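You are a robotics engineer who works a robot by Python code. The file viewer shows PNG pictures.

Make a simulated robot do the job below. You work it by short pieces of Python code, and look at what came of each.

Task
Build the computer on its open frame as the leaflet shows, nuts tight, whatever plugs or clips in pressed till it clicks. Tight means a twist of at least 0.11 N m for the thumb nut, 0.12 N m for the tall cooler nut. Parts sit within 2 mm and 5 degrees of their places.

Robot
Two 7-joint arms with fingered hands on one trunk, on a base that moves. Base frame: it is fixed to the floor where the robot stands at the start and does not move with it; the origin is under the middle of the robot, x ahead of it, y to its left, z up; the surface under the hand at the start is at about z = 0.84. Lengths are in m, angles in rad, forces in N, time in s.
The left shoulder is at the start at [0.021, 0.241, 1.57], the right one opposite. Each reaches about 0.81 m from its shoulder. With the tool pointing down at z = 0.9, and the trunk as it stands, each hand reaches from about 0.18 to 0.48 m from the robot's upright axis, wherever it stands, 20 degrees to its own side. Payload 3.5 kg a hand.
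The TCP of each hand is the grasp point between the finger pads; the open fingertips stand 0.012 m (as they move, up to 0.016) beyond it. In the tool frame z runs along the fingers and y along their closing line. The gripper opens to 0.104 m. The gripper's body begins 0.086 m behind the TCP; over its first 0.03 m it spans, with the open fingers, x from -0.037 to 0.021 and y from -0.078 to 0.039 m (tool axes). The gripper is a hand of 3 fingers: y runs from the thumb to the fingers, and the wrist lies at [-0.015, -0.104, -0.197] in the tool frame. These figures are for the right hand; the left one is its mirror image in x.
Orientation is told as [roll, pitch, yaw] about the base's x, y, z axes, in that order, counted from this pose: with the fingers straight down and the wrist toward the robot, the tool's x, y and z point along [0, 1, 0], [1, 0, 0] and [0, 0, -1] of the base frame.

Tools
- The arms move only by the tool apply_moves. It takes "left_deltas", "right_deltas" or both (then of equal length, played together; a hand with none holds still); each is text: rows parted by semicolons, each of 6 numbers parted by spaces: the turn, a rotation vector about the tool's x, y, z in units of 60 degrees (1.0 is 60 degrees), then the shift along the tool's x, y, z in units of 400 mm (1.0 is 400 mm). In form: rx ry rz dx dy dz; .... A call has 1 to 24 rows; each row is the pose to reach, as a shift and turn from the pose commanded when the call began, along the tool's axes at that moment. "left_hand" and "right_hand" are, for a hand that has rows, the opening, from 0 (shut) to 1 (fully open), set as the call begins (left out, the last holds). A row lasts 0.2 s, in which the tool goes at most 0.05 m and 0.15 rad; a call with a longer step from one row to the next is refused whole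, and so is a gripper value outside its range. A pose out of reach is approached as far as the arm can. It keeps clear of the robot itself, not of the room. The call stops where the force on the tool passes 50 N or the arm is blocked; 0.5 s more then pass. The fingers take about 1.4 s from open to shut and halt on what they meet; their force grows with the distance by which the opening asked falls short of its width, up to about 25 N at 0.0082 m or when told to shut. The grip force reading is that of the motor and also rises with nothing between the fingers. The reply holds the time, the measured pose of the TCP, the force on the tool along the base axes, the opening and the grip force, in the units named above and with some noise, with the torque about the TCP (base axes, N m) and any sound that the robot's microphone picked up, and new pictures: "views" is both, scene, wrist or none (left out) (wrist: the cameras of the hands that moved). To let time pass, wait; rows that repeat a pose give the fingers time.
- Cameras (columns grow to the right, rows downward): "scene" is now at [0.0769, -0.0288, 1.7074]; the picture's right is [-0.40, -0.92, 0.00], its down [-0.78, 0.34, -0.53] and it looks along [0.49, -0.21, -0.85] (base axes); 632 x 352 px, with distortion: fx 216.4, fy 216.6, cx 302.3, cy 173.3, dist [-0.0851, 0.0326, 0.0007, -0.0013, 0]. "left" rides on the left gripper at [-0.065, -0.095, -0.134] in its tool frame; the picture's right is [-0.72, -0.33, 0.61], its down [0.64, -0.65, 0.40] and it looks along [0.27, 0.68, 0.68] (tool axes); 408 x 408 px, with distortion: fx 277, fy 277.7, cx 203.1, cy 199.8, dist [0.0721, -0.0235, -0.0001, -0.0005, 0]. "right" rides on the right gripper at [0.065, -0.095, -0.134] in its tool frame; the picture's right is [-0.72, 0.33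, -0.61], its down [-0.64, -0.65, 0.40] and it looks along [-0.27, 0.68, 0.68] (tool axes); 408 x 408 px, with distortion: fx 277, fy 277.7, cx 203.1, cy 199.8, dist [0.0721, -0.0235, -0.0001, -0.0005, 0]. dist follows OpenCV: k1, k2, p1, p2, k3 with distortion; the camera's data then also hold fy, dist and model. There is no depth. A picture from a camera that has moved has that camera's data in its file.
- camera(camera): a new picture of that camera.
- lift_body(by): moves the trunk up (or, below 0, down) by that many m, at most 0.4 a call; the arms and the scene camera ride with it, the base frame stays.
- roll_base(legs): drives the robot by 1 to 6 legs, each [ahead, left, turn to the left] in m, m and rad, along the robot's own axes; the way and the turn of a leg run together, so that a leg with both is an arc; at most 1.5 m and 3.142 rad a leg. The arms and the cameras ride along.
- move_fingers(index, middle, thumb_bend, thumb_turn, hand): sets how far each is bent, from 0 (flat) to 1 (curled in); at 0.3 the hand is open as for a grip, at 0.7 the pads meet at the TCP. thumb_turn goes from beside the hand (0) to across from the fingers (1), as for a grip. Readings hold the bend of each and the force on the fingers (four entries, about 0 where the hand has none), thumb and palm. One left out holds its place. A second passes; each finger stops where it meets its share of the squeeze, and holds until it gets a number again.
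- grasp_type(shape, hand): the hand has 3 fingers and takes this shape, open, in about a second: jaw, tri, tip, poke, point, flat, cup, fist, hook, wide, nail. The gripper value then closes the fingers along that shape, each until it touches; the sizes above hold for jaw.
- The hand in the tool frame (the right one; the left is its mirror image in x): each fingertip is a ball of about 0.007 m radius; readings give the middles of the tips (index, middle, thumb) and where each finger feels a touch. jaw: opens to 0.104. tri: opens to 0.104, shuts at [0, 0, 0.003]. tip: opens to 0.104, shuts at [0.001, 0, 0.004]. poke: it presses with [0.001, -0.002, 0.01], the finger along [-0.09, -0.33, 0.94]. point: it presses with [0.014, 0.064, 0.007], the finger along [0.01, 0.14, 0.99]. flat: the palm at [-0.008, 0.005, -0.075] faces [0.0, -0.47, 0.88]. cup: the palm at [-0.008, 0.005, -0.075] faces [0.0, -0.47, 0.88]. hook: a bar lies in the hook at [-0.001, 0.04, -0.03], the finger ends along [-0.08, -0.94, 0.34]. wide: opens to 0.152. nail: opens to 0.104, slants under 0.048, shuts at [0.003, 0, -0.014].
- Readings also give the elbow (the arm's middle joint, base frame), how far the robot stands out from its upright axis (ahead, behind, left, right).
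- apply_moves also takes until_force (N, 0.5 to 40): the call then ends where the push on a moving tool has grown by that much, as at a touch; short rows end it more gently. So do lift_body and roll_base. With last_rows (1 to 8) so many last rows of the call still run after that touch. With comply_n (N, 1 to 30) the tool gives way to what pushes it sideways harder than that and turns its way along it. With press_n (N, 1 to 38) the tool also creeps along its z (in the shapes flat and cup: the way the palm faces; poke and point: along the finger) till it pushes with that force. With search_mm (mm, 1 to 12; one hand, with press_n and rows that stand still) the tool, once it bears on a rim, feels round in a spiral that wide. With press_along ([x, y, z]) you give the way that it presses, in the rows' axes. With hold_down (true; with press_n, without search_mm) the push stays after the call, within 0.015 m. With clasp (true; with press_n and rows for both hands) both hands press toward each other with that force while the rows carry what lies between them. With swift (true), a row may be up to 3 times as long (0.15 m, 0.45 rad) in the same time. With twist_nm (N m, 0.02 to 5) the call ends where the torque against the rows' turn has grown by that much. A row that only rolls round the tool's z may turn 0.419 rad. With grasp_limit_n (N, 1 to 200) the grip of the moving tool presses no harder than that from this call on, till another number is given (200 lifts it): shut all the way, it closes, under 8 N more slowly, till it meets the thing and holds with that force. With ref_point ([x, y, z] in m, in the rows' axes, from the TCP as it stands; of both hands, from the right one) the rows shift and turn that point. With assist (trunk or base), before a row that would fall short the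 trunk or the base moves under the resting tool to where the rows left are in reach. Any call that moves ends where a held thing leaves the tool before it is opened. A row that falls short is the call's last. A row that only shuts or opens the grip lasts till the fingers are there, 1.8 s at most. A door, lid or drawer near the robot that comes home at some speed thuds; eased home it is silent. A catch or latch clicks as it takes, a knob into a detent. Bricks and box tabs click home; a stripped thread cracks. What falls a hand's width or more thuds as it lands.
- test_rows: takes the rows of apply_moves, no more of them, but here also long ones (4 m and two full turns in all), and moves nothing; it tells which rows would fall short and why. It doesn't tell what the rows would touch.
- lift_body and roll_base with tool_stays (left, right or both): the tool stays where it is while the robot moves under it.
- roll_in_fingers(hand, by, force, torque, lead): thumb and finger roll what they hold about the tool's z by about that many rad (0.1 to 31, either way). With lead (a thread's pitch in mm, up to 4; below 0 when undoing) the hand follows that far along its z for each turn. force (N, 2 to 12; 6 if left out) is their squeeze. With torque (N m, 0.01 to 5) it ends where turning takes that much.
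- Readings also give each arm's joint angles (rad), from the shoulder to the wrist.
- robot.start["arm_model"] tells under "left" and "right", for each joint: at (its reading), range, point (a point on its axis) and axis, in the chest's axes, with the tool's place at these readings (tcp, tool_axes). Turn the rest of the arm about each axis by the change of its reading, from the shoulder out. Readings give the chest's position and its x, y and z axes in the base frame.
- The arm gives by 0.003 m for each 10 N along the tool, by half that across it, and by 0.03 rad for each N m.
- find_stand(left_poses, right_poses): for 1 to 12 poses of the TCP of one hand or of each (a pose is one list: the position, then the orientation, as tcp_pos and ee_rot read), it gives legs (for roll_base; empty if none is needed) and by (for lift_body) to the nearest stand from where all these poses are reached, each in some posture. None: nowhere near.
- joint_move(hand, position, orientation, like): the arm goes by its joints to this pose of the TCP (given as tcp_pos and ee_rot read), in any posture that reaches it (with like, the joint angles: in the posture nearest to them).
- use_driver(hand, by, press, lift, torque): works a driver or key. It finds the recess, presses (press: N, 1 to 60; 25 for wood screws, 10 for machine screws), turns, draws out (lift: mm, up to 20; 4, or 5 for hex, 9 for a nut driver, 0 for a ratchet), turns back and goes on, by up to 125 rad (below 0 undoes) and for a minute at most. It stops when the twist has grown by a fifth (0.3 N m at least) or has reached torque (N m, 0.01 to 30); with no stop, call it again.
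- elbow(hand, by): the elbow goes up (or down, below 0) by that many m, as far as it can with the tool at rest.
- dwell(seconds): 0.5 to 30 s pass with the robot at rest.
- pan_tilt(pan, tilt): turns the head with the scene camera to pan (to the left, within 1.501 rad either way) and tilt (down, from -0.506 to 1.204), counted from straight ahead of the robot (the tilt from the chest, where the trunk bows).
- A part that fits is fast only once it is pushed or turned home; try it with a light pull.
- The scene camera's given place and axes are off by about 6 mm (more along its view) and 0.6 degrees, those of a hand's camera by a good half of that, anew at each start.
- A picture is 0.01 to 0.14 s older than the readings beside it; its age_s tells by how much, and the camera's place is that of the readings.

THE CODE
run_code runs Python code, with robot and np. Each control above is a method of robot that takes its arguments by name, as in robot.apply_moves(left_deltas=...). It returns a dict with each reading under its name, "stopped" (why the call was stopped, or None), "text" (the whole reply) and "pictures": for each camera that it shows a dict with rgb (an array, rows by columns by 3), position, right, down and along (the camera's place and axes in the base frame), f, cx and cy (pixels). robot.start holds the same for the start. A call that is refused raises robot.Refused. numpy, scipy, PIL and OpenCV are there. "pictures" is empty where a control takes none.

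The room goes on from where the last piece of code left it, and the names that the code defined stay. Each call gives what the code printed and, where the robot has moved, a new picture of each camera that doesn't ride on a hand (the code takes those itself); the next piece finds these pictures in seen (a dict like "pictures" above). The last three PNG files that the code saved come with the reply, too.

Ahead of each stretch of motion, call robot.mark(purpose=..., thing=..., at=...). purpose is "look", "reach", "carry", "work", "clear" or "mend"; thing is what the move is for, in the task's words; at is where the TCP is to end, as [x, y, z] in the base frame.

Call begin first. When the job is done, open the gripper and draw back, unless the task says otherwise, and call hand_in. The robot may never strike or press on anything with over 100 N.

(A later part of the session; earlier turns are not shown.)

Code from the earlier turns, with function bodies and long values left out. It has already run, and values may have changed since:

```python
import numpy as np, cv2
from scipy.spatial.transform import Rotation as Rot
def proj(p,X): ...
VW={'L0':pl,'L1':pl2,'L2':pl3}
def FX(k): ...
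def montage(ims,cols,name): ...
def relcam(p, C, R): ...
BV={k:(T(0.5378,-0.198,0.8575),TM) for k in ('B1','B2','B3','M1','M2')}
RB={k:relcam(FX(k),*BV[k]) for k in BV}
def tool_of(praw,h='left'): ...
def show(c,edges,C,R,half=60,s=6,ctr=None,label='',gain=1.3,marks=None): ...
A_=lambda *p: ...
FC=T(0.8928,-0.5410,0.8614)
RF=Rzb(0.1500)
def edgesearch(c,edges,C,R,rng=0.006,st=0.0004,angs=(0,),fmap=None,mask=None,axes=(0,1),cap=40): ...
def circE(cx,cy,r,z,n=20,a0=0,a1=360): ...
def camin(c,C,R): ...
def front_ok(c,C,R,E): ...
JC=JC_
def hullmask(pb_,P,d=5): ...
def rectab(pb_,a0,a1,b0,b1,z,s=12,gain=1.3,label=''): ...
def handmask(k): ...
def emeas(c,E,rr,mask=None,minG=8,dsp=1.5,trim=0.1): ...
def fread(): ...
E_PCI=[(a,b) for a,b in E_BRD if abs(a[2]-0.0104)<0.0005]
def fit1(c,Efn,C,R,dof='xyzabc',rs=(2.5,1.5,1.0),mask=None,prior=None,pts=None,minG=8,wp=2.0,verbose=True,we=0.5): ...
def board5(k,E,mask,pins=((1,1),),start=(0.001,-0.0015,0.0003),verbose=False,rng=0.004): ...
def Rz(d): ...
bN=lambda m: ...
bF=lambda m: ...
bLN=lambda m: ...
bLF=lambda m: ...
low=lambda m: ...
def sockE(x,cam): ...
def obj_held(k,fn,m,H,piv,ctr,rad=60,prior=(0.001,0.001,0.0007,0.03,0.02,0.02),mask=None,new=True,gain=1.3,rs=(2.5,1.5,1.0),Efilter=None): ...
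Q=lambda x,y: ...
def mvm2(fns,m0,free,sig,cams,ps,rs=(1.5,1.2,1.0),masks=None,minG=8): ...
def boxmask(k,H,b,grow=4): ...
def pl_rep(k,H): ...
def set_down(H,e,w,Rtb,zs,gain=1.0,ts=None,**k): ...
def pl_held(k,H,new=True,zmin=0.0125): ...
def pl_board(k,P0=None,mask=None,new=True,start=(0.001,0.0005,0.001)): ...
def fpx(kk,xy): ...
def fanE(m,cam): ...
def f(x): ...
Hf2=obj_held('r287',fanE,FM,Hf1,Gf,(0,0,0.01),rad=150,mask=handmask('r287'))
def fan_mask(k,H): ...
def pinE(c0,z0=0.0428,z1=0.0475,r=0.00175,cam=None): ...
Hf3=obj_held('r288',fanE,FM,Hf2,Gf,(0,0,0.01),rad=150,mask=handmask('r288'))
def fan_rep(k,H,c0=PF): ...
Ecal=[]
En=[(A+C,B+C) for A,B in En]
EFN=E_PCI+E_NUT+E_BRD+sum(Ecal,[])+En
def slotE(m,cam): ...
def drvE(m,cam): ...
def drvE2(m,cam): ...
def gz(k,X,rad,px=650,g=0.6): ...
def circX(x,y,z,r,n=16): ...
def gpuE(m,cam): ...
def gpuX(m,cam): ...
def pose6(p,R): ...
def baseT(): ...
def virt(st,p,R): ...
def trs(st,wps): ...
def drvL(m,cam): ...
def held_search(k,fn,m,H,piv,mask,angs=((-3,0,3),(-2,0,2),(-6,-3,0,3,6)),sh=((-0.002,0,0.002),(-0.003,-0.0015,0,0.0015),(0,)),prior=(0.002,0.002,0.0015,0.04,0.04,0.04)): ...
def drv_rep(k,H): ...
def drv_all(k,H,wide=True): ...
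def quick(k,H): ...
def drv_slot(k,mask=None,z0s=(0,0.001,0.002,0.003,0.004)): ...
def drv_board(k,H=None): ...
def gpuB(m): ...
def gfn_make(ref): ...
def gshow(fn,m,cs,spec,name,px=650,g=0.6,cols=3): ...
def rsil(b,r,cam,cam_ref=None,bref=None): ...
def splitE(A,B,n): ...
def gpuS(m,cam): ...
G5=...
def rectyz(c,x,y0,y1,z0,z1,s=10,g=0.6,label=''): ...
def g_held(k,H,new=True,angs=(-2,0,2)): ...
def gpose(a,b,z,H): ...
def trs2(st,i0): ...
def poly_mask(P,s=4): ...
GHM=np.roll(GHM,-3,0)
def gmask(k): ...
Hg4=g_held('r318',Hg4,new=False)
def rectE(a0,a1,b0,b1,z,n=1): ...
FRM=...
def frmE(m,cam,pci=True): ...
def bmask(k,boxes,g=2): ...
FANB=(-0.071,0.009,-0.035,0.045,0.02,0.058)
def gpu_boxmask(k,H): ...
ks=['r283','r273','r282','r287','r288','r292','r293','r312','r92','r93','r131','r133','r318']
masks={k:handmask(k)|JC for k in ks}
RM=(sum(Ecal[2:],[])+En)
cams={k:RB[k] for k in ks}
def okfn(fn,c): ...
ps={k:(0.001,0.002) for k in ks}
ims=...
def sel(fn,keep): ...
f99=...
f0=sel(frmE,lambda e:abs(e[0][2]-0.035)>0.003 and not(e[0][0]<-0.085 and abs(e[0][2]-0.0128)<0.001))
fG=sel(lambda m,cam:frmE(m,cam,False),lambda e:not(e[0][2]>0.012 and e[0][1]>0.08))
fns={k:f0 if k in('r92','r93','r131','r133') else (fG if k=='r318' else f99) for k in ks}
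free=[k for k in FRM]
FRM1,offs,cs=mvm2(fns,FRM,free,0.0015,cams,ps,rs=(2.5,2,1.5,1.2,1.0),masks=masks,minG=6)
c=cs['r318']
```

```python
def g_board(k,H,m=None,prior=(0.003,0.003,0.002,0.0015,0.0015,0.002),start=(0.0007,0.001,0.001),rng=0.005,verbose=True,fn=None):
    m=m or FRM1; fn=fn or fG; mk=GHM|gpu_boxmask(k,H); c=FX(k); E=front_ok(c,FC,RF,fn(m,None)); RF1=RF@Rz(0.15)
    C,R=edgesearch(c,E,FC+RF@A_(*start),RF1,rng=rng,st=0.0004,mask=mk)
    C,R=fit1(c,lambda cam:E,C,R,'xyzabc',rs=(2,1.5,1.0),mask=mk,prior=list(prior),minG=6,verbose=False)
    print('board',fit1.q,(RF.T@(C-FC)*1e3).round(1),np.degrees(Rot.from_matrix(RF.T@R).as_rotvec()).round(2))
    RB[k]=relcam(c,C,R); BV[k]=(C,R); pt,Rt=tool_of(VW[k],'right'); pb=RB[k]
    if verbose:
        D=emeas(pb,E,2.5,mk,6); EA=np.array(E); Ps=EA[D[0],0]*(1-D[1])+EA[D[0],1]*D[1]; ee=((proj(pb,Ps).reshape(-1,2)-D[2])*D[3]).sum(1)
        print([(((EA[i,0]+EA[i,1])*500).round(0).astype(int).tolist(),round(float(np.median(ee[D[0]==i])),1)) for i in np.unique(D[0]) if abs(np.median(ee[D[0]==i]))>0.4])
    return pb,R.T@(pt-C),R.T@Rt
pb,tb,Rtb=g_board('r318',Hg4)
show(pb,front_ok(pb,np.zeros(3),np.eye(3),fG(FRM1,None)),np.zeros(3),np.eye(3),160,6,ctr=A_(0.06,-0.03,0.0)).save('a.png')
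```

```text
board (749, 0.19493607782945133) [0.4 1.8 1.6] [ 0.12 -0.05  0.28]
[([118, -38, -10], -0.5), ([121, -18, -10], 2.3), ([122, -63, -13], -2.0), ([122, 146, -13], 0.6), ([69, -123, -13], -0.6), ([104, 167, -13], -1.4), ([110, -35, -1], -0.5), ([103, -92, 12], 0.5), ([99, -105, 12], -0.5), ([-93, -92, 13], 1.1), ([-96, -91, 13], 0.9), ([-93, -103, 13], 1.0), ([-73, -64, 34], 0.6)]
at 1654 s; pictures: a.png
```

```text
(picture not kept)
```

```python
fG=sel(lambda m,cam:frmE(m,cam,False),lambda e:not(e[0][2]>0.012 and e[0][1]>0.08) and abs(e[0][2]+0.0105)>1e-5)
CN=A_(-0.0182,-0.0253,0.0014); SLC=A_(0.0757,-0.02435,0.0104)
def g_rep(k,H,**kw):
    pb,tb,Rtb=g_board(k,H,**kw)
    Cb=tb+Rtb@H[0]; Rb=Rtb@H[1]; e=Cb+Rb@CN-SLC; w=np.degrees(Rot.from_matrix(Rb).as_rotvec())
    print('connector-slot top',(e*1e3).round(1),'turn',w.round(2),'ends',[((Cb+Rb@(CN+A_(0,s*0.041,0))-SLC-A_(0,s*0.041,0))*1e3).round(1) for s in(-1,1)])
    En=[(Cb+Rb@A,Cb+Rb@B) for A,B in gpuS(G5,camin(pb,Cb,Rb))]
    show(pb,front_ok(pb,np.zeros(3),np.eye(3),fG(FRM1,None)+En),np.zeros(3),np.eye(3),170,4,ctr=A_(0.07,-0.01,0.05),gain=1.4).save('m.png')
    return e,w,Rtb,tb
e,w,Rtb,tb=g_rep('r318',Hg4)
e_,w_,_,_=g_rep('r318',Hg4,prior=(0.003,0.003,0.002,0.0005,0.0005,0.002))
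e_,w_,_,_=g_rep('r318',Hg4,m=FRM)
```

```text
board (620, 0.19195282852163376) [0.4 1.7 1.6] [ 0.04 -0.06  0.33]
[([118, -38, -10], -0.5), ([121, -18, -10], 2.3), ([110, -35, -1], -0.5), ([103, -92, 12], 0.5), ([103, -103, 12], -0.5), ([-93, -92, 13], 1.2), ([-96, -91, 13], 1.0), ([-96, -105, 13], -0.5), ([-93, -103, 13], 1.0), ([-73, -64, 34], 0.5), ([-11, -110, 29], -1.0)]
connector-slot top [ 2.5 -4.   9.1] turn [-0.92  0.48  0.4 ] ends [array([ 2.8, -4. ,  9.7]), array([ 2.2, -4. ,  8.4])]
board (618, 0.1906369525784523) [0.3 1.6 1.6] [ 0.01 -0.01  0.34]
[([118, -38, -10], -0.5), ([121, -18, -10], 2.3), ([110, -35, -1], -0.5), ([103, -92, 12], 0.6), ([103, -103, 12], -0.5), ([-93, -92, 13], 1.2), ([-96, -91, 13], 1.1), ([-96, -105, 13], -0.6), ([-93, -103, 13], 1.0), ([-73, -64, 34], 0.5), ([-11, -110, 29], -1.0)]
connector-slot top [ 2.5 -4.   9.2] turn [-0.89  0.43  0.39] ends [array([ 2.8, -4. ,  9.8]), array([ 2.3, -4. ,  8.5])]
board (599, 0.20188467905350066) [-0.4  1.7  0.6] [ 0.07 -0.02  0.38]
[([118, -38, -10], -0.6), ([122, -18, -10], 2.1), ([118, 82, -10], 0.8), ([115, 62, -10], -0.5), ([105, -96, 13], 0.4), ([103, -93, 13], 0.9), ([100, -105, 13], -0.5), ([103, -103, 13], -0.6), ([-93, -93, 13], 1.3), ([-100, -91, 13], 0.5), ([-103, -93, 13], 0.6), ([-100, -105, 13], -0.6), ([-96, -105, 13], -0.6), ([-93, -103, 13], 0.8), ([-73, -64, 35], 0.9), ([-31, -64, 35], 0.6), ([12, -57, 35], -0.6), ([-73, -51, 35], 0.6), ([-31, -51, 35], 0.7), ([12, -51, 35], 0.6), ([-10, -110, 30], -1.5), ([-10, -88, 30], 1.7), ([-50, -88, 30], 1.5)]
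connector-slot top [ 3.2 -4.  10.2] turn [-0.95  0.45  0.35] ends [array([ 3.5, -4. , 10.8]), array([ 3. , -4. ,  9.5])]
at 1654 s; pictures: m.png
```

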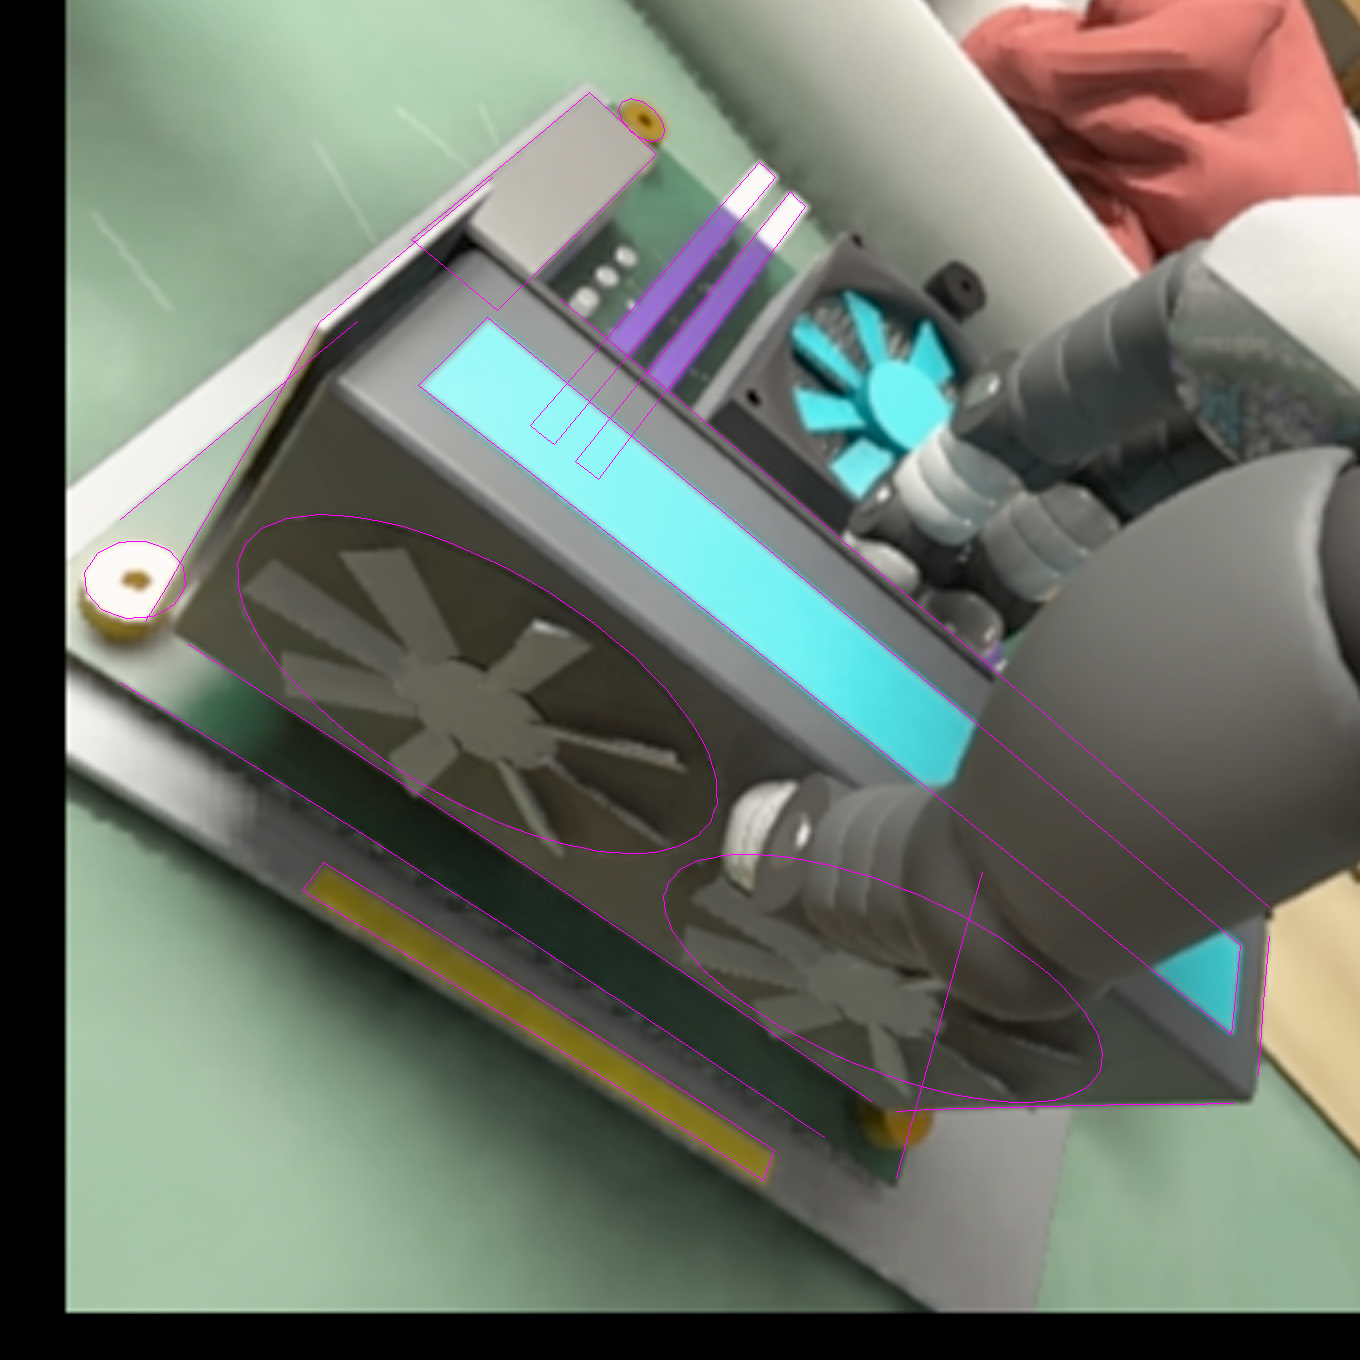

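```python
def HC(H): return (H[0]+H[1]@CN,H[1])
r=set_down(HC(Hg4),e,w,Rtb,[0.008,0.0062,0.0045,0.0035,0.0032],gain=0.85,ts=[0.25,0.6,0.9,1,1],until_force=3); fread()
Hg5=g_held('r319',Hg4,angs=(-1,1)); e,w,Rtb,tb=g_rep('r319',Hg5,verbose=False)
```

```text
right T [ 0.9832 -0.5259  0.9702] F [ 0.4 -0.4 -3.7] w 0.0238 gf 25.1 | stop: None | right joints allow a turn about the tool's z of: [0.0, -1.745]
['right_wrist_force: [0.3, -0.5, -3.7]', 'right_ft_torque: [0.01, -0.02, -0.02]', 'right_gripper_width: 0.0238', 'right_finger_force: 25.1', 'right_finger forces: [14.8, 7.3, 0.1, 0.0, 22.1, 0.0]', 'right_fingertips: [[0.0074, 0.0193, 0.0042], [-0.0107, 0.0192, 0.0037], [0.0006, -0.0222, 0.003]]', 'right_touch: [[0.0068, 0.0145, 0.0035], [-0.0105, 0.0152, 0.0042], [0.0008, -0.0168, 0.0031]]']
search (784, 0.11662640063334324)
(809, 0.10449575655204452) grip pt [0.3 0.2 4.2] origin [-0.1 -3.1 95.7] turn vs start [ 0. -0.  0.]
in hand [0.1  0.51 0.15]
board (678, 0.18926503042531576) [-0.1  2.   1.1] [ 0.01 -0.06  0.31]
connector-slot top [0.7 0.1 1.9] turn [ 0.14 -0.36 -0.54] ends [array([0.4, 0.2, 1.8]), array([1.1, 0.1, 2. ])]
at 1655 s; pictures: scene, m.png
```

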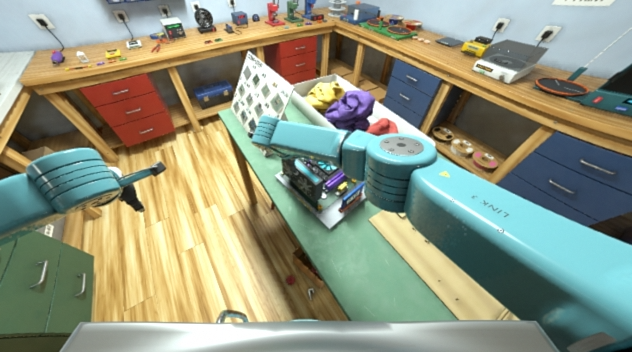

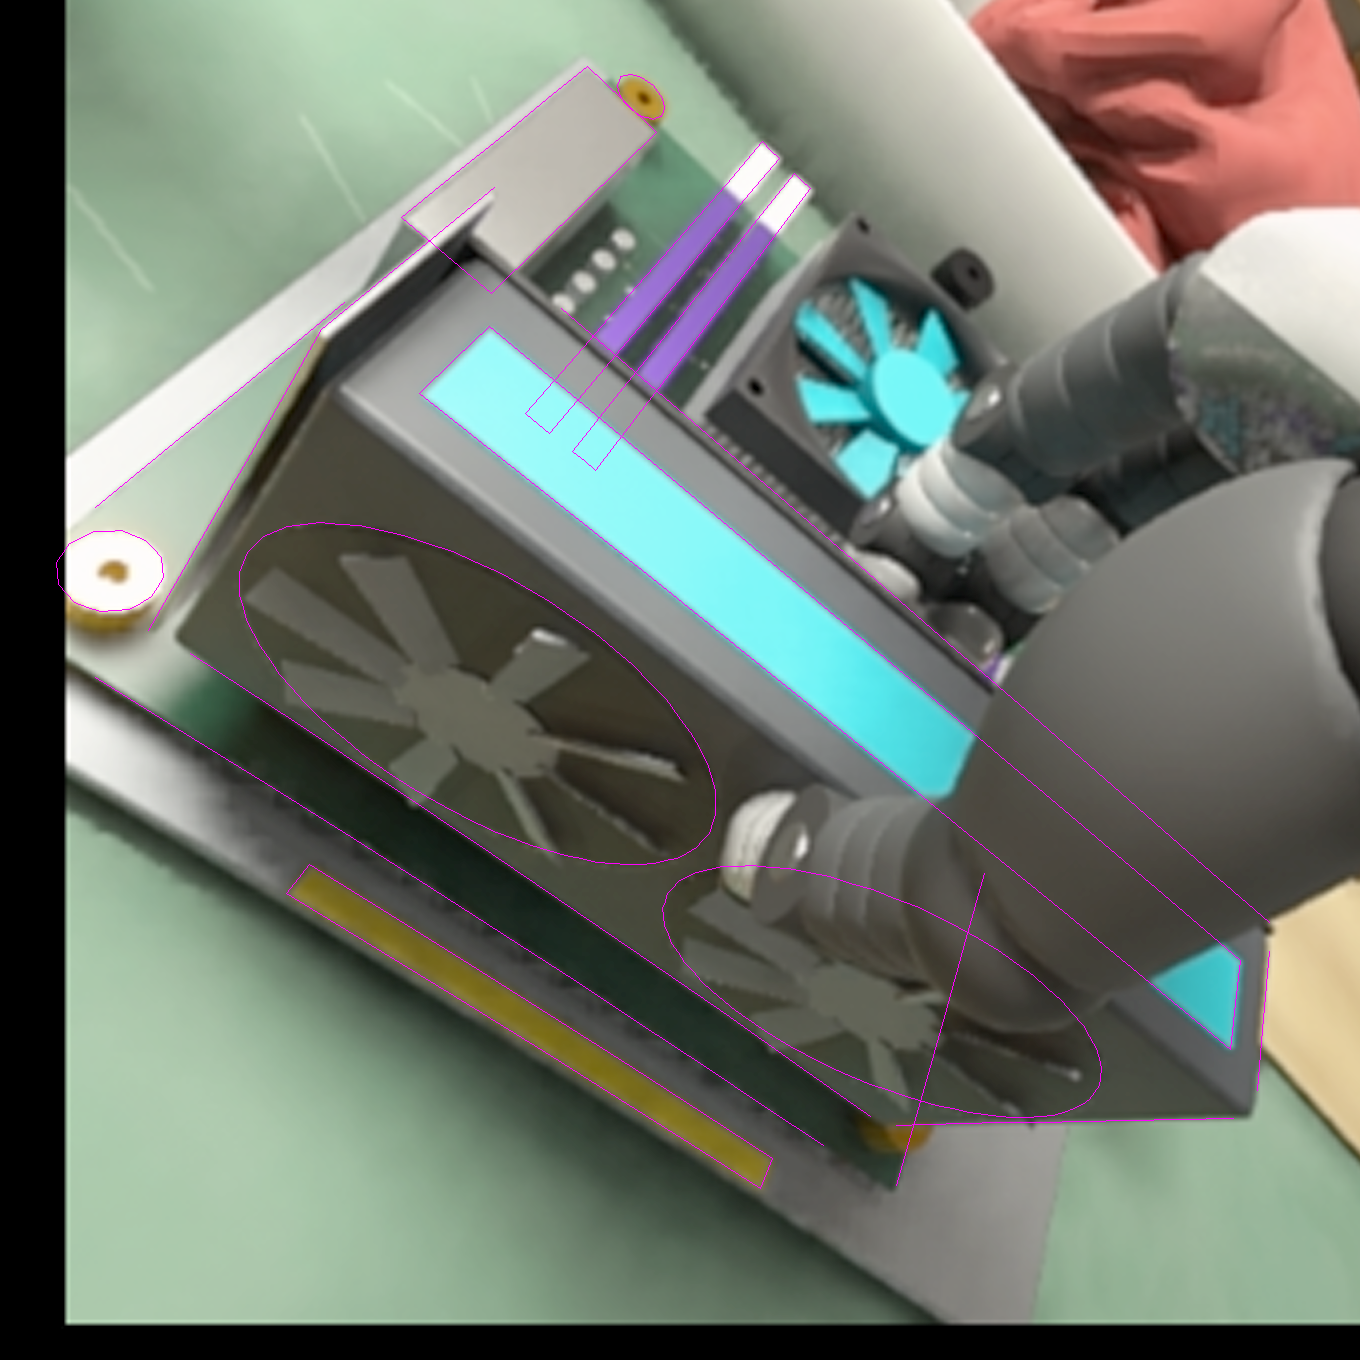

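```python
r=set_down(HC(Hg5),e,w*0.7,Rtb,[0.0014,0.0005,-0.001,-0.0025,-0.004,-0.0058],gain=0.8,ts=[0.6,1,1,1,1,1],until_force=3); fread()
Hg6=g_held('r320',Hg5,angs=(-1,1)); e,w,Rtb,tb=g_rep('r320',Hg6,verbose=False)
```

```text
right T [ 0.9834 -0.5259  0.9654] F [ 1.7 -0.3 -1.6] w 0.0236 gf 25.0 | stop: stopped in row 6 (right hand): the force on the tool changed by as much as was asked; the commanded pose now lies on the row's line, as far along as the tool got | right joints allow a turn about the tool's z of: [0.175, -1.745] / stopped in row 6 (right hand): the force on the tool changed by as much as was asked; the commanded pose now lies on the row's line, as far along as the tool got
['right_wrist_force: [1.5, -0.8, -1.6]', 'right_ft_torque: [0.01, -0.01, -0.02]', 'right_gripper_width: 0.0236', 'right_finger_force: 25.0', 'right_finger forces: [15.2, 8.0, 0.0, 0.0, 23.6, 0.0]', 'right_fingertips: [[0.0059, 0.0183, 0.004], [-0.0107, 0.0192, 0.0037], [0.0011, -0.0216, 0.0027]]', 'right_touch: [[0.0064, 0.0152, 0.0045], [-0.0112, 0.0139, 0.0044], [0.0008, -0.0169, 0.0029]]']
search (698, 0.12151559882233474)
(784, 0.10530017178212528) grip pt [0.1 0.5 4.2] origin [ 0.6 -3.1 95.7] turn vs start [-0.4 -0.   0.2]
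in hand [0.2  0.89 3.22]
board (670, 0.12017941901453158) [-0.1  1.6  0.6] [-0.01 -0.04  0.25]
connector-slot top [-1.3  0.1 -0.6] turn [-0.31  0.29 -3.15] ends [array([-3.6,  0.2, -0.3]), array([ 0.9,  0.1, -0.8])]
at 1657 s; pictures: scene, m.png
```

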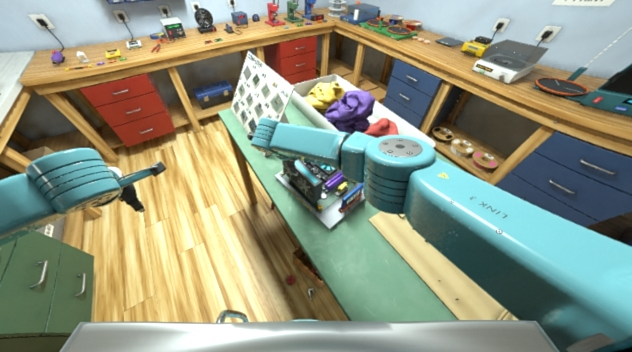

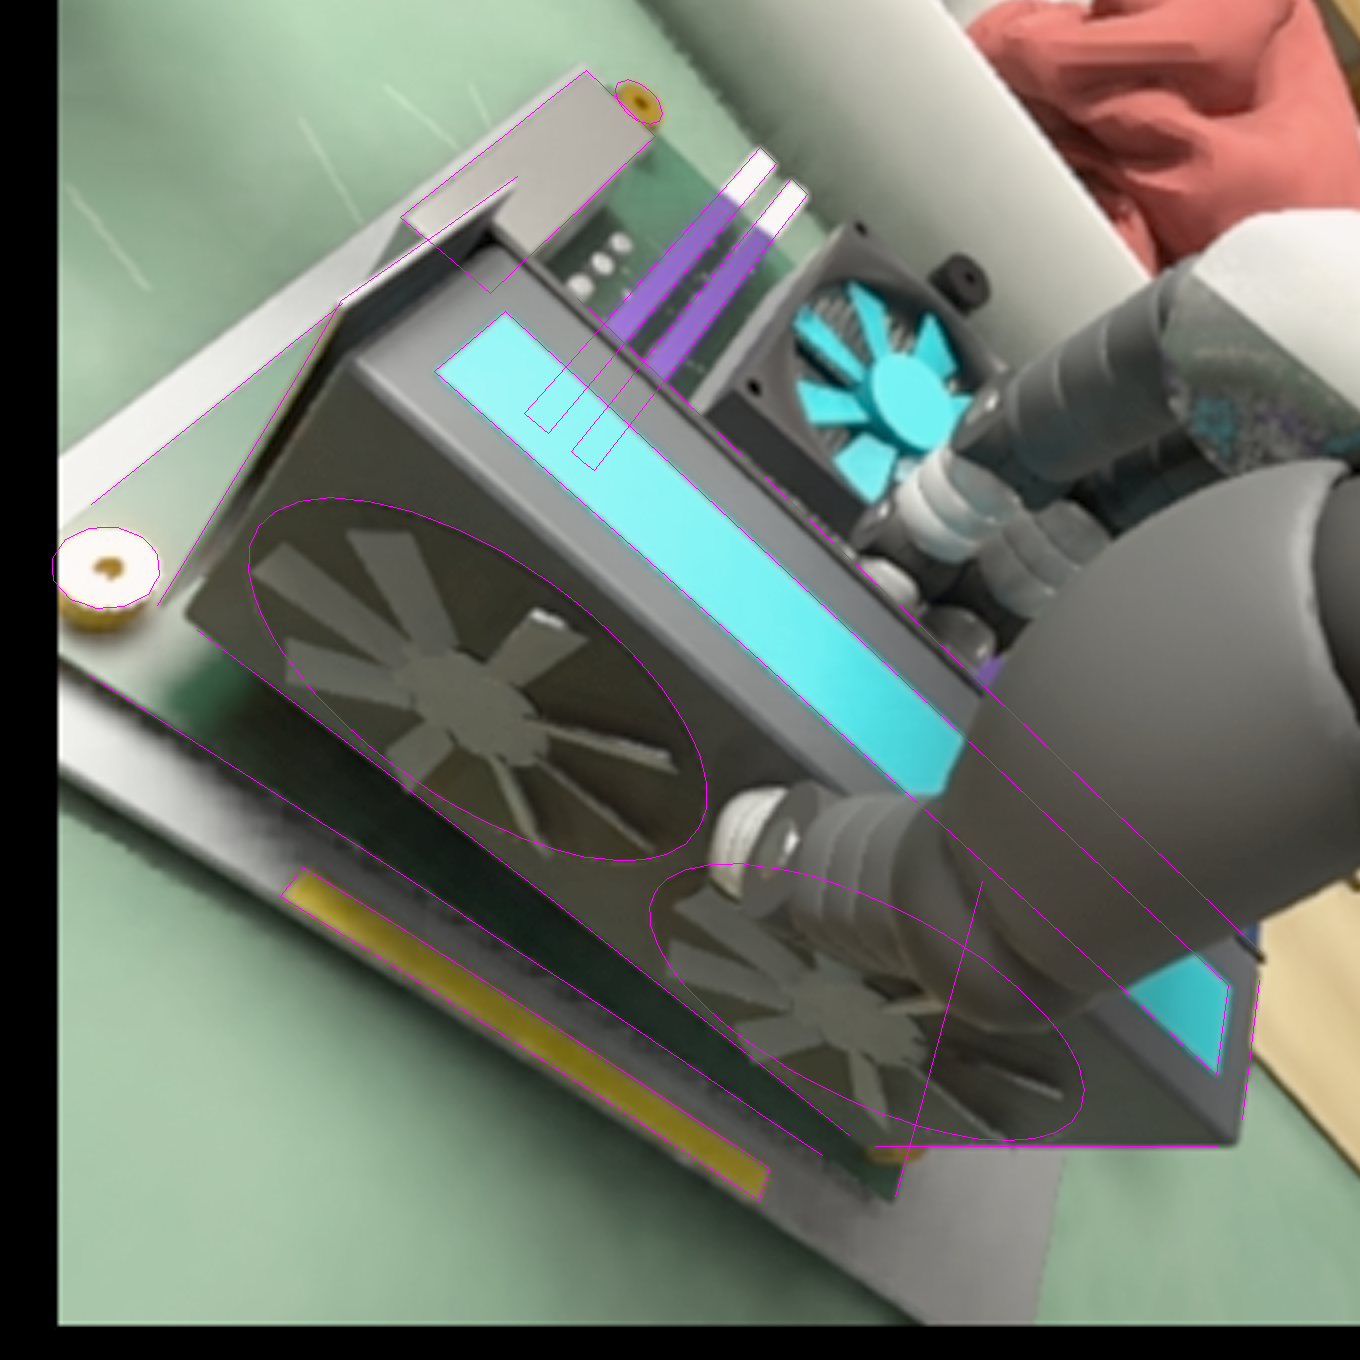

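```python
e2=e-A_(0.0004,0,0)
r=set_down(HC(Hg6),e2,w,Rtb,[0.0003,0.0007,0.0007,0.0006,0.0005,0.0005],gain=0.9,ts=[0.05,0.3,0.65,0.9,1,1]); fread()
Hg7=g_held('r321',Hg6,angs=(-3,-1,1,3)); e,w,Rtb,tb=g_rep('r321',Hg7,verbose=False)
```

```text
right T [ 0.9809 -0.5253  0.968 ] F [ 0.1 -0.1 -2.9] w 0.0201 gf 25.1 | stop: None | right joints allow a turn about the tool's z of: [0.175, -2.269]
['right_wrist_force: [0.1, -0.1, -2.9]', 'right_ft_torque: [0.01, 0.02, 0.0]', 'right_gripper_width: 0.0201', 'right_finger_force: 25.1', 'right_finger forces: [15.1, 8.0, 0.0, 0.1, 23.1, 0.1]', 'right_fingertips: [[0.0043, 0.0182, 0.0042], [-0.0108, 0.0163, 0.0043], [-0.001, -0.0206, 0.0031]]', 'right_touch: [[0.004, 0.0136, 0.0037], [-0.0111, 0.0143, 0.0049], [-0.0003, -0.0189, 0.0024]]']
search (811, 0.10536463534034368)
(812, 0.11328772618654157) grip pt [-1.  -0.2  4.9] origin [-0.5 -4.1 96.3] turn vs start [-0.  0. -0.]
in hand [ 0.41  1.06 -0.21]
board (707, 0.17288106150461438) [-0.6  3.1  1.6] [-0.02 -0.02  0.25]
connector-slot top [ 1.9 -0.1 -0.4] turn [-0.09 -0.36  3.38] ends [array([ 4.3, -0. , -0.3]), array([-0.5, -0.2, -0.4])]
at 1658 s; pictures: scene, m.png
```

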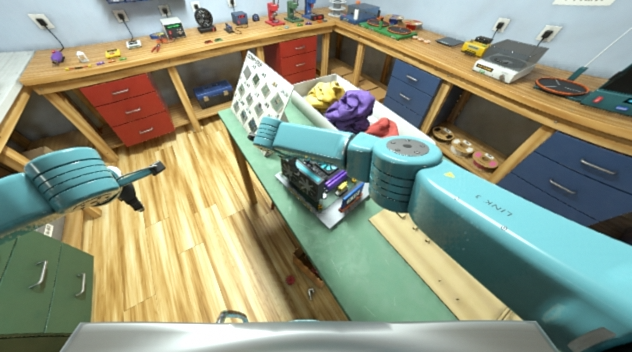

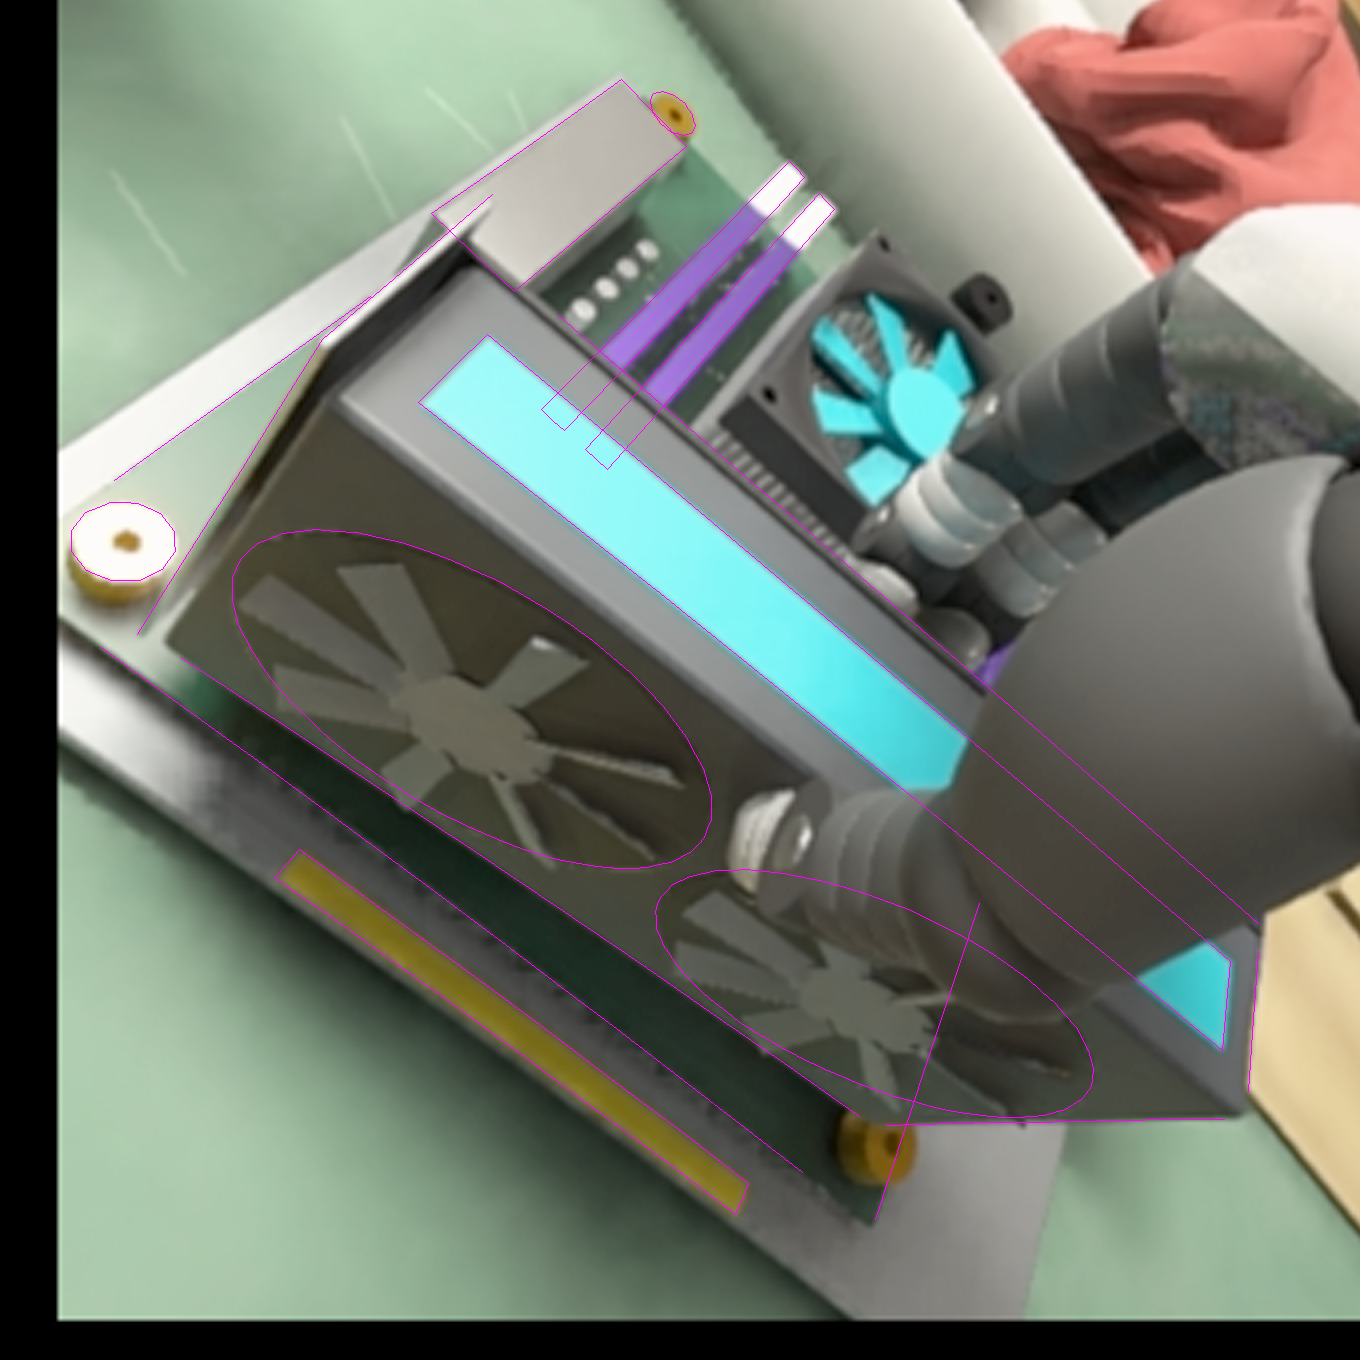

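```python
I,d=rectab(RB['r288'],68,84,-72,24,0.0104,s=18,gain=1.0); I2,d=rectab(RB['r92'],68,84,-72,24,0.0104,s=18,gain=1.0); I3,d=rectab(RB['r292'],68,84,-72,24,0.0104,s=18,gain=1.0); montage([I,I2,I3],3,'a.png')
e2=e-A_(0.0013,0,0); w2=w-A_(0.9,0,0)
r=set_down(HC(Hg7),e2,w2,Rtb,[0.0008,0.0016,0.0018,0.0018,0.0017,0.0017],gain=0.9,ts=[0.05,0.3,0.65,0.9,1,1]); fread()
Hg8=g_held('r322',Hg7,angs=(-3,-1,1,3)); e,w,Rtb,tb=g_rep('r322',Hg8,verbose=False)
```

```text
right T [ 0.9854 -0.5297  0.9704] F [ 0.5  0.2 -3.8] w 0.0195 gf 25.2 | stop: None | right joints allow a turn about the tool's z of: [0.0, -2.443]
['right_wrist_force: [0.5, 0.0, -3.8]', 'right_ft_torque: [-0.01, 0.02, 0.01]', 'right_gripper_width: 0.0195', 'right_finger_force: 25.2', 'right_finger forces: [15.1, 8.0, 0.0, 0.0, 23.1, 0.0]', 'right_fingertips: [[0.0043, 0.0182, 0.0042], [-0.0108, 0.0163, 0.0043], [-0.001, -0.0206, 0.0031]]', 'right_touch: [[0.004, 0.014, 0.0046], [-0.0115, 0.0138, 0.004], [-0.0003, -0.0185, 0.003]]']
search (790, 0.10953245935524786)
(777, 0.11535916315430192) grip pt [-1.1 -0.3  5.1] origin [-1.2 -4.3 96.6] turn vs start [-0.  -0.1  0. ]
in hand [ 0.52  0.68 -0.25]
board (691, 0.1275850330780107) [0.  2.2 0.4] [ 0.   -0.06  0.3 ]
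connector-slot top [2.4 0.1 1.4] turn [ 1.34 -0.06  0.3 ] ends [array([2.6, 0.1, 0.4]), array([2.2, 0. , 2.4])]
at 1660 s; pictures: scene, a.png, m.png
```

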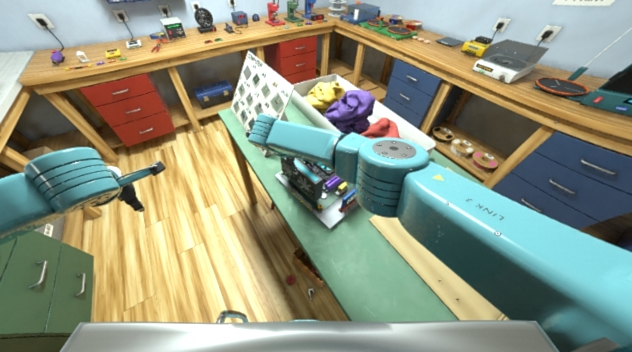

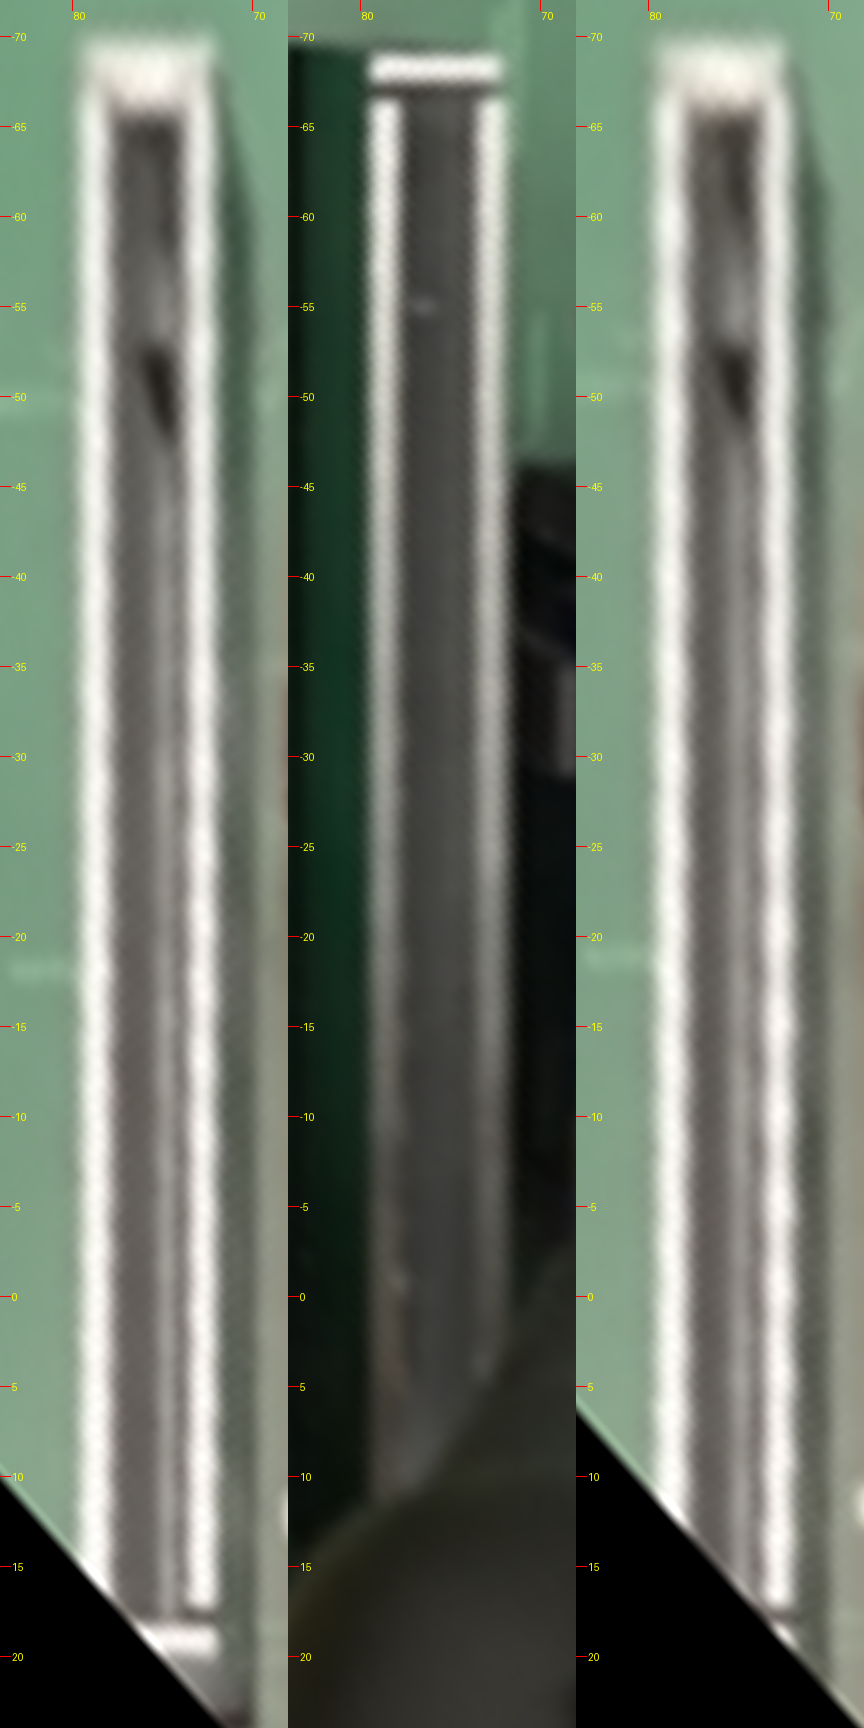

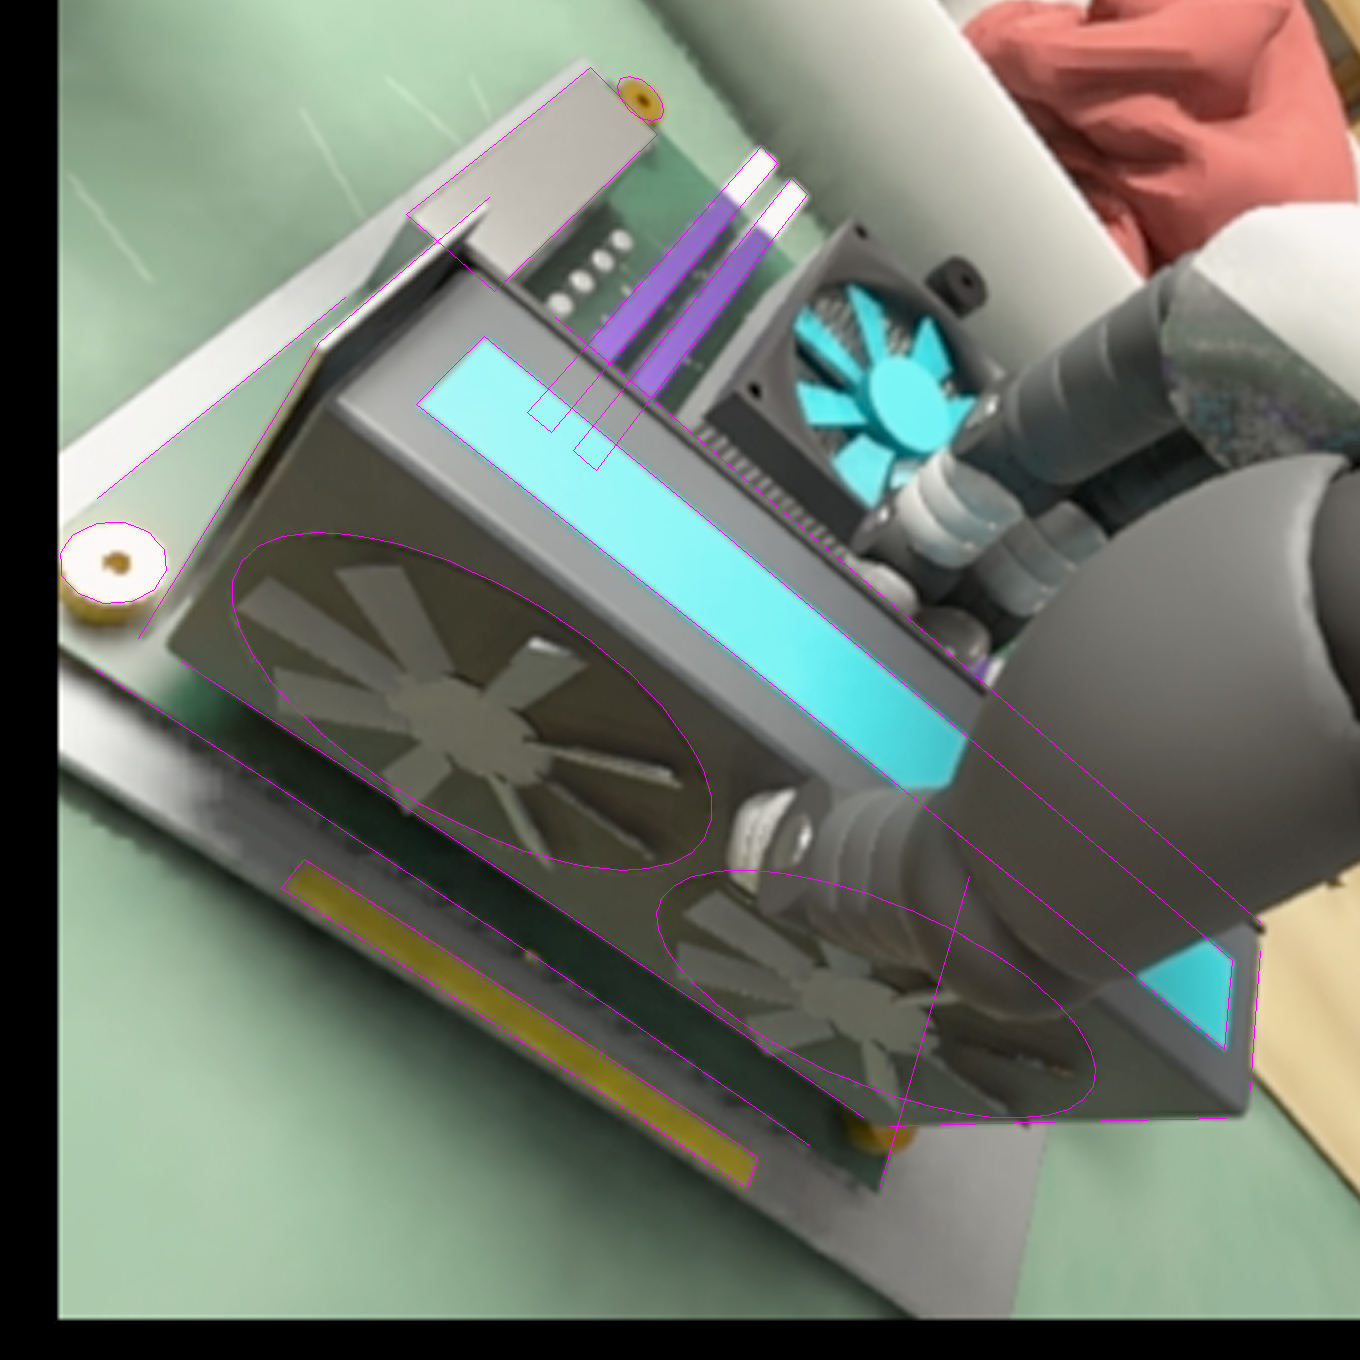

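```python
e2=e-A_(0.0014,0,0); w2=w-A_(1.2,0,0)
r=set_down(HC(Hg8),e2,w2,Rtb,[0.0013,0.0008,0.0,-0.001,-0.0022,-0.0035,-0.005],gain=0.8,ts=[0.6,1,1,1,1,1,1],until_force=3); fread()
Hg9=g_held('r323',Hg8,angs=(-3,-1,1,3)); e,w,Rtb,tb=g_rep('r323',Hg9,verbose=False)
```

```text
right T [ 0.9833 -0.5274  0.9617] F [-0.9 -1.2 -3.6] w 0.0195 gf 24.7 | stop: None | right joints allow a turn about the tool's z of: [0.0, -2.443]
['right_wrist_force: [-1.2, -0.8, -3.6]', 'right_ft_torque: [0.01, 0.11, 0.02]', 'right_gripper_width: 0.0195', 'right_finger_force: 24.7', 'right_finger forces: [15.6, 8.4, 0.0, 0.1, 23.0, 0.0]', 'right_fingertips: [[0.0043, 0.0182, 0.0042], [-0.0108, 0.0163, 0.0043], [-0.001, -0.0206, 0.0031]]', 'right_touch: [[0.0052, 0.0142, 0.0038], [-0.0114, 0.0138, 0.0041], [-0.0008, -0.0178, 0.0032]]']
search (777, 0.11661901388311138)
(808, 0.10626340437139184) grip pt [-0.8 -0.4  5. ] origin [-0.5 -2.7 96.5] turn vs start [-0. -0. -0.]
in hand [-0.6   0.96 -0.18]
board (694, 0.11090077084753196) [0.4 2.6 0.8] [-0.   -0.05  0.29]
connector-slot top [-0.8 -0.  -4.9] turn [ 0.75  0.99 -0.31] ends [array([-1. , -0. , -5.5]), array([-0.5, -0. , -4.4])]
at 1661 s; pictures: scene, m.png
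```

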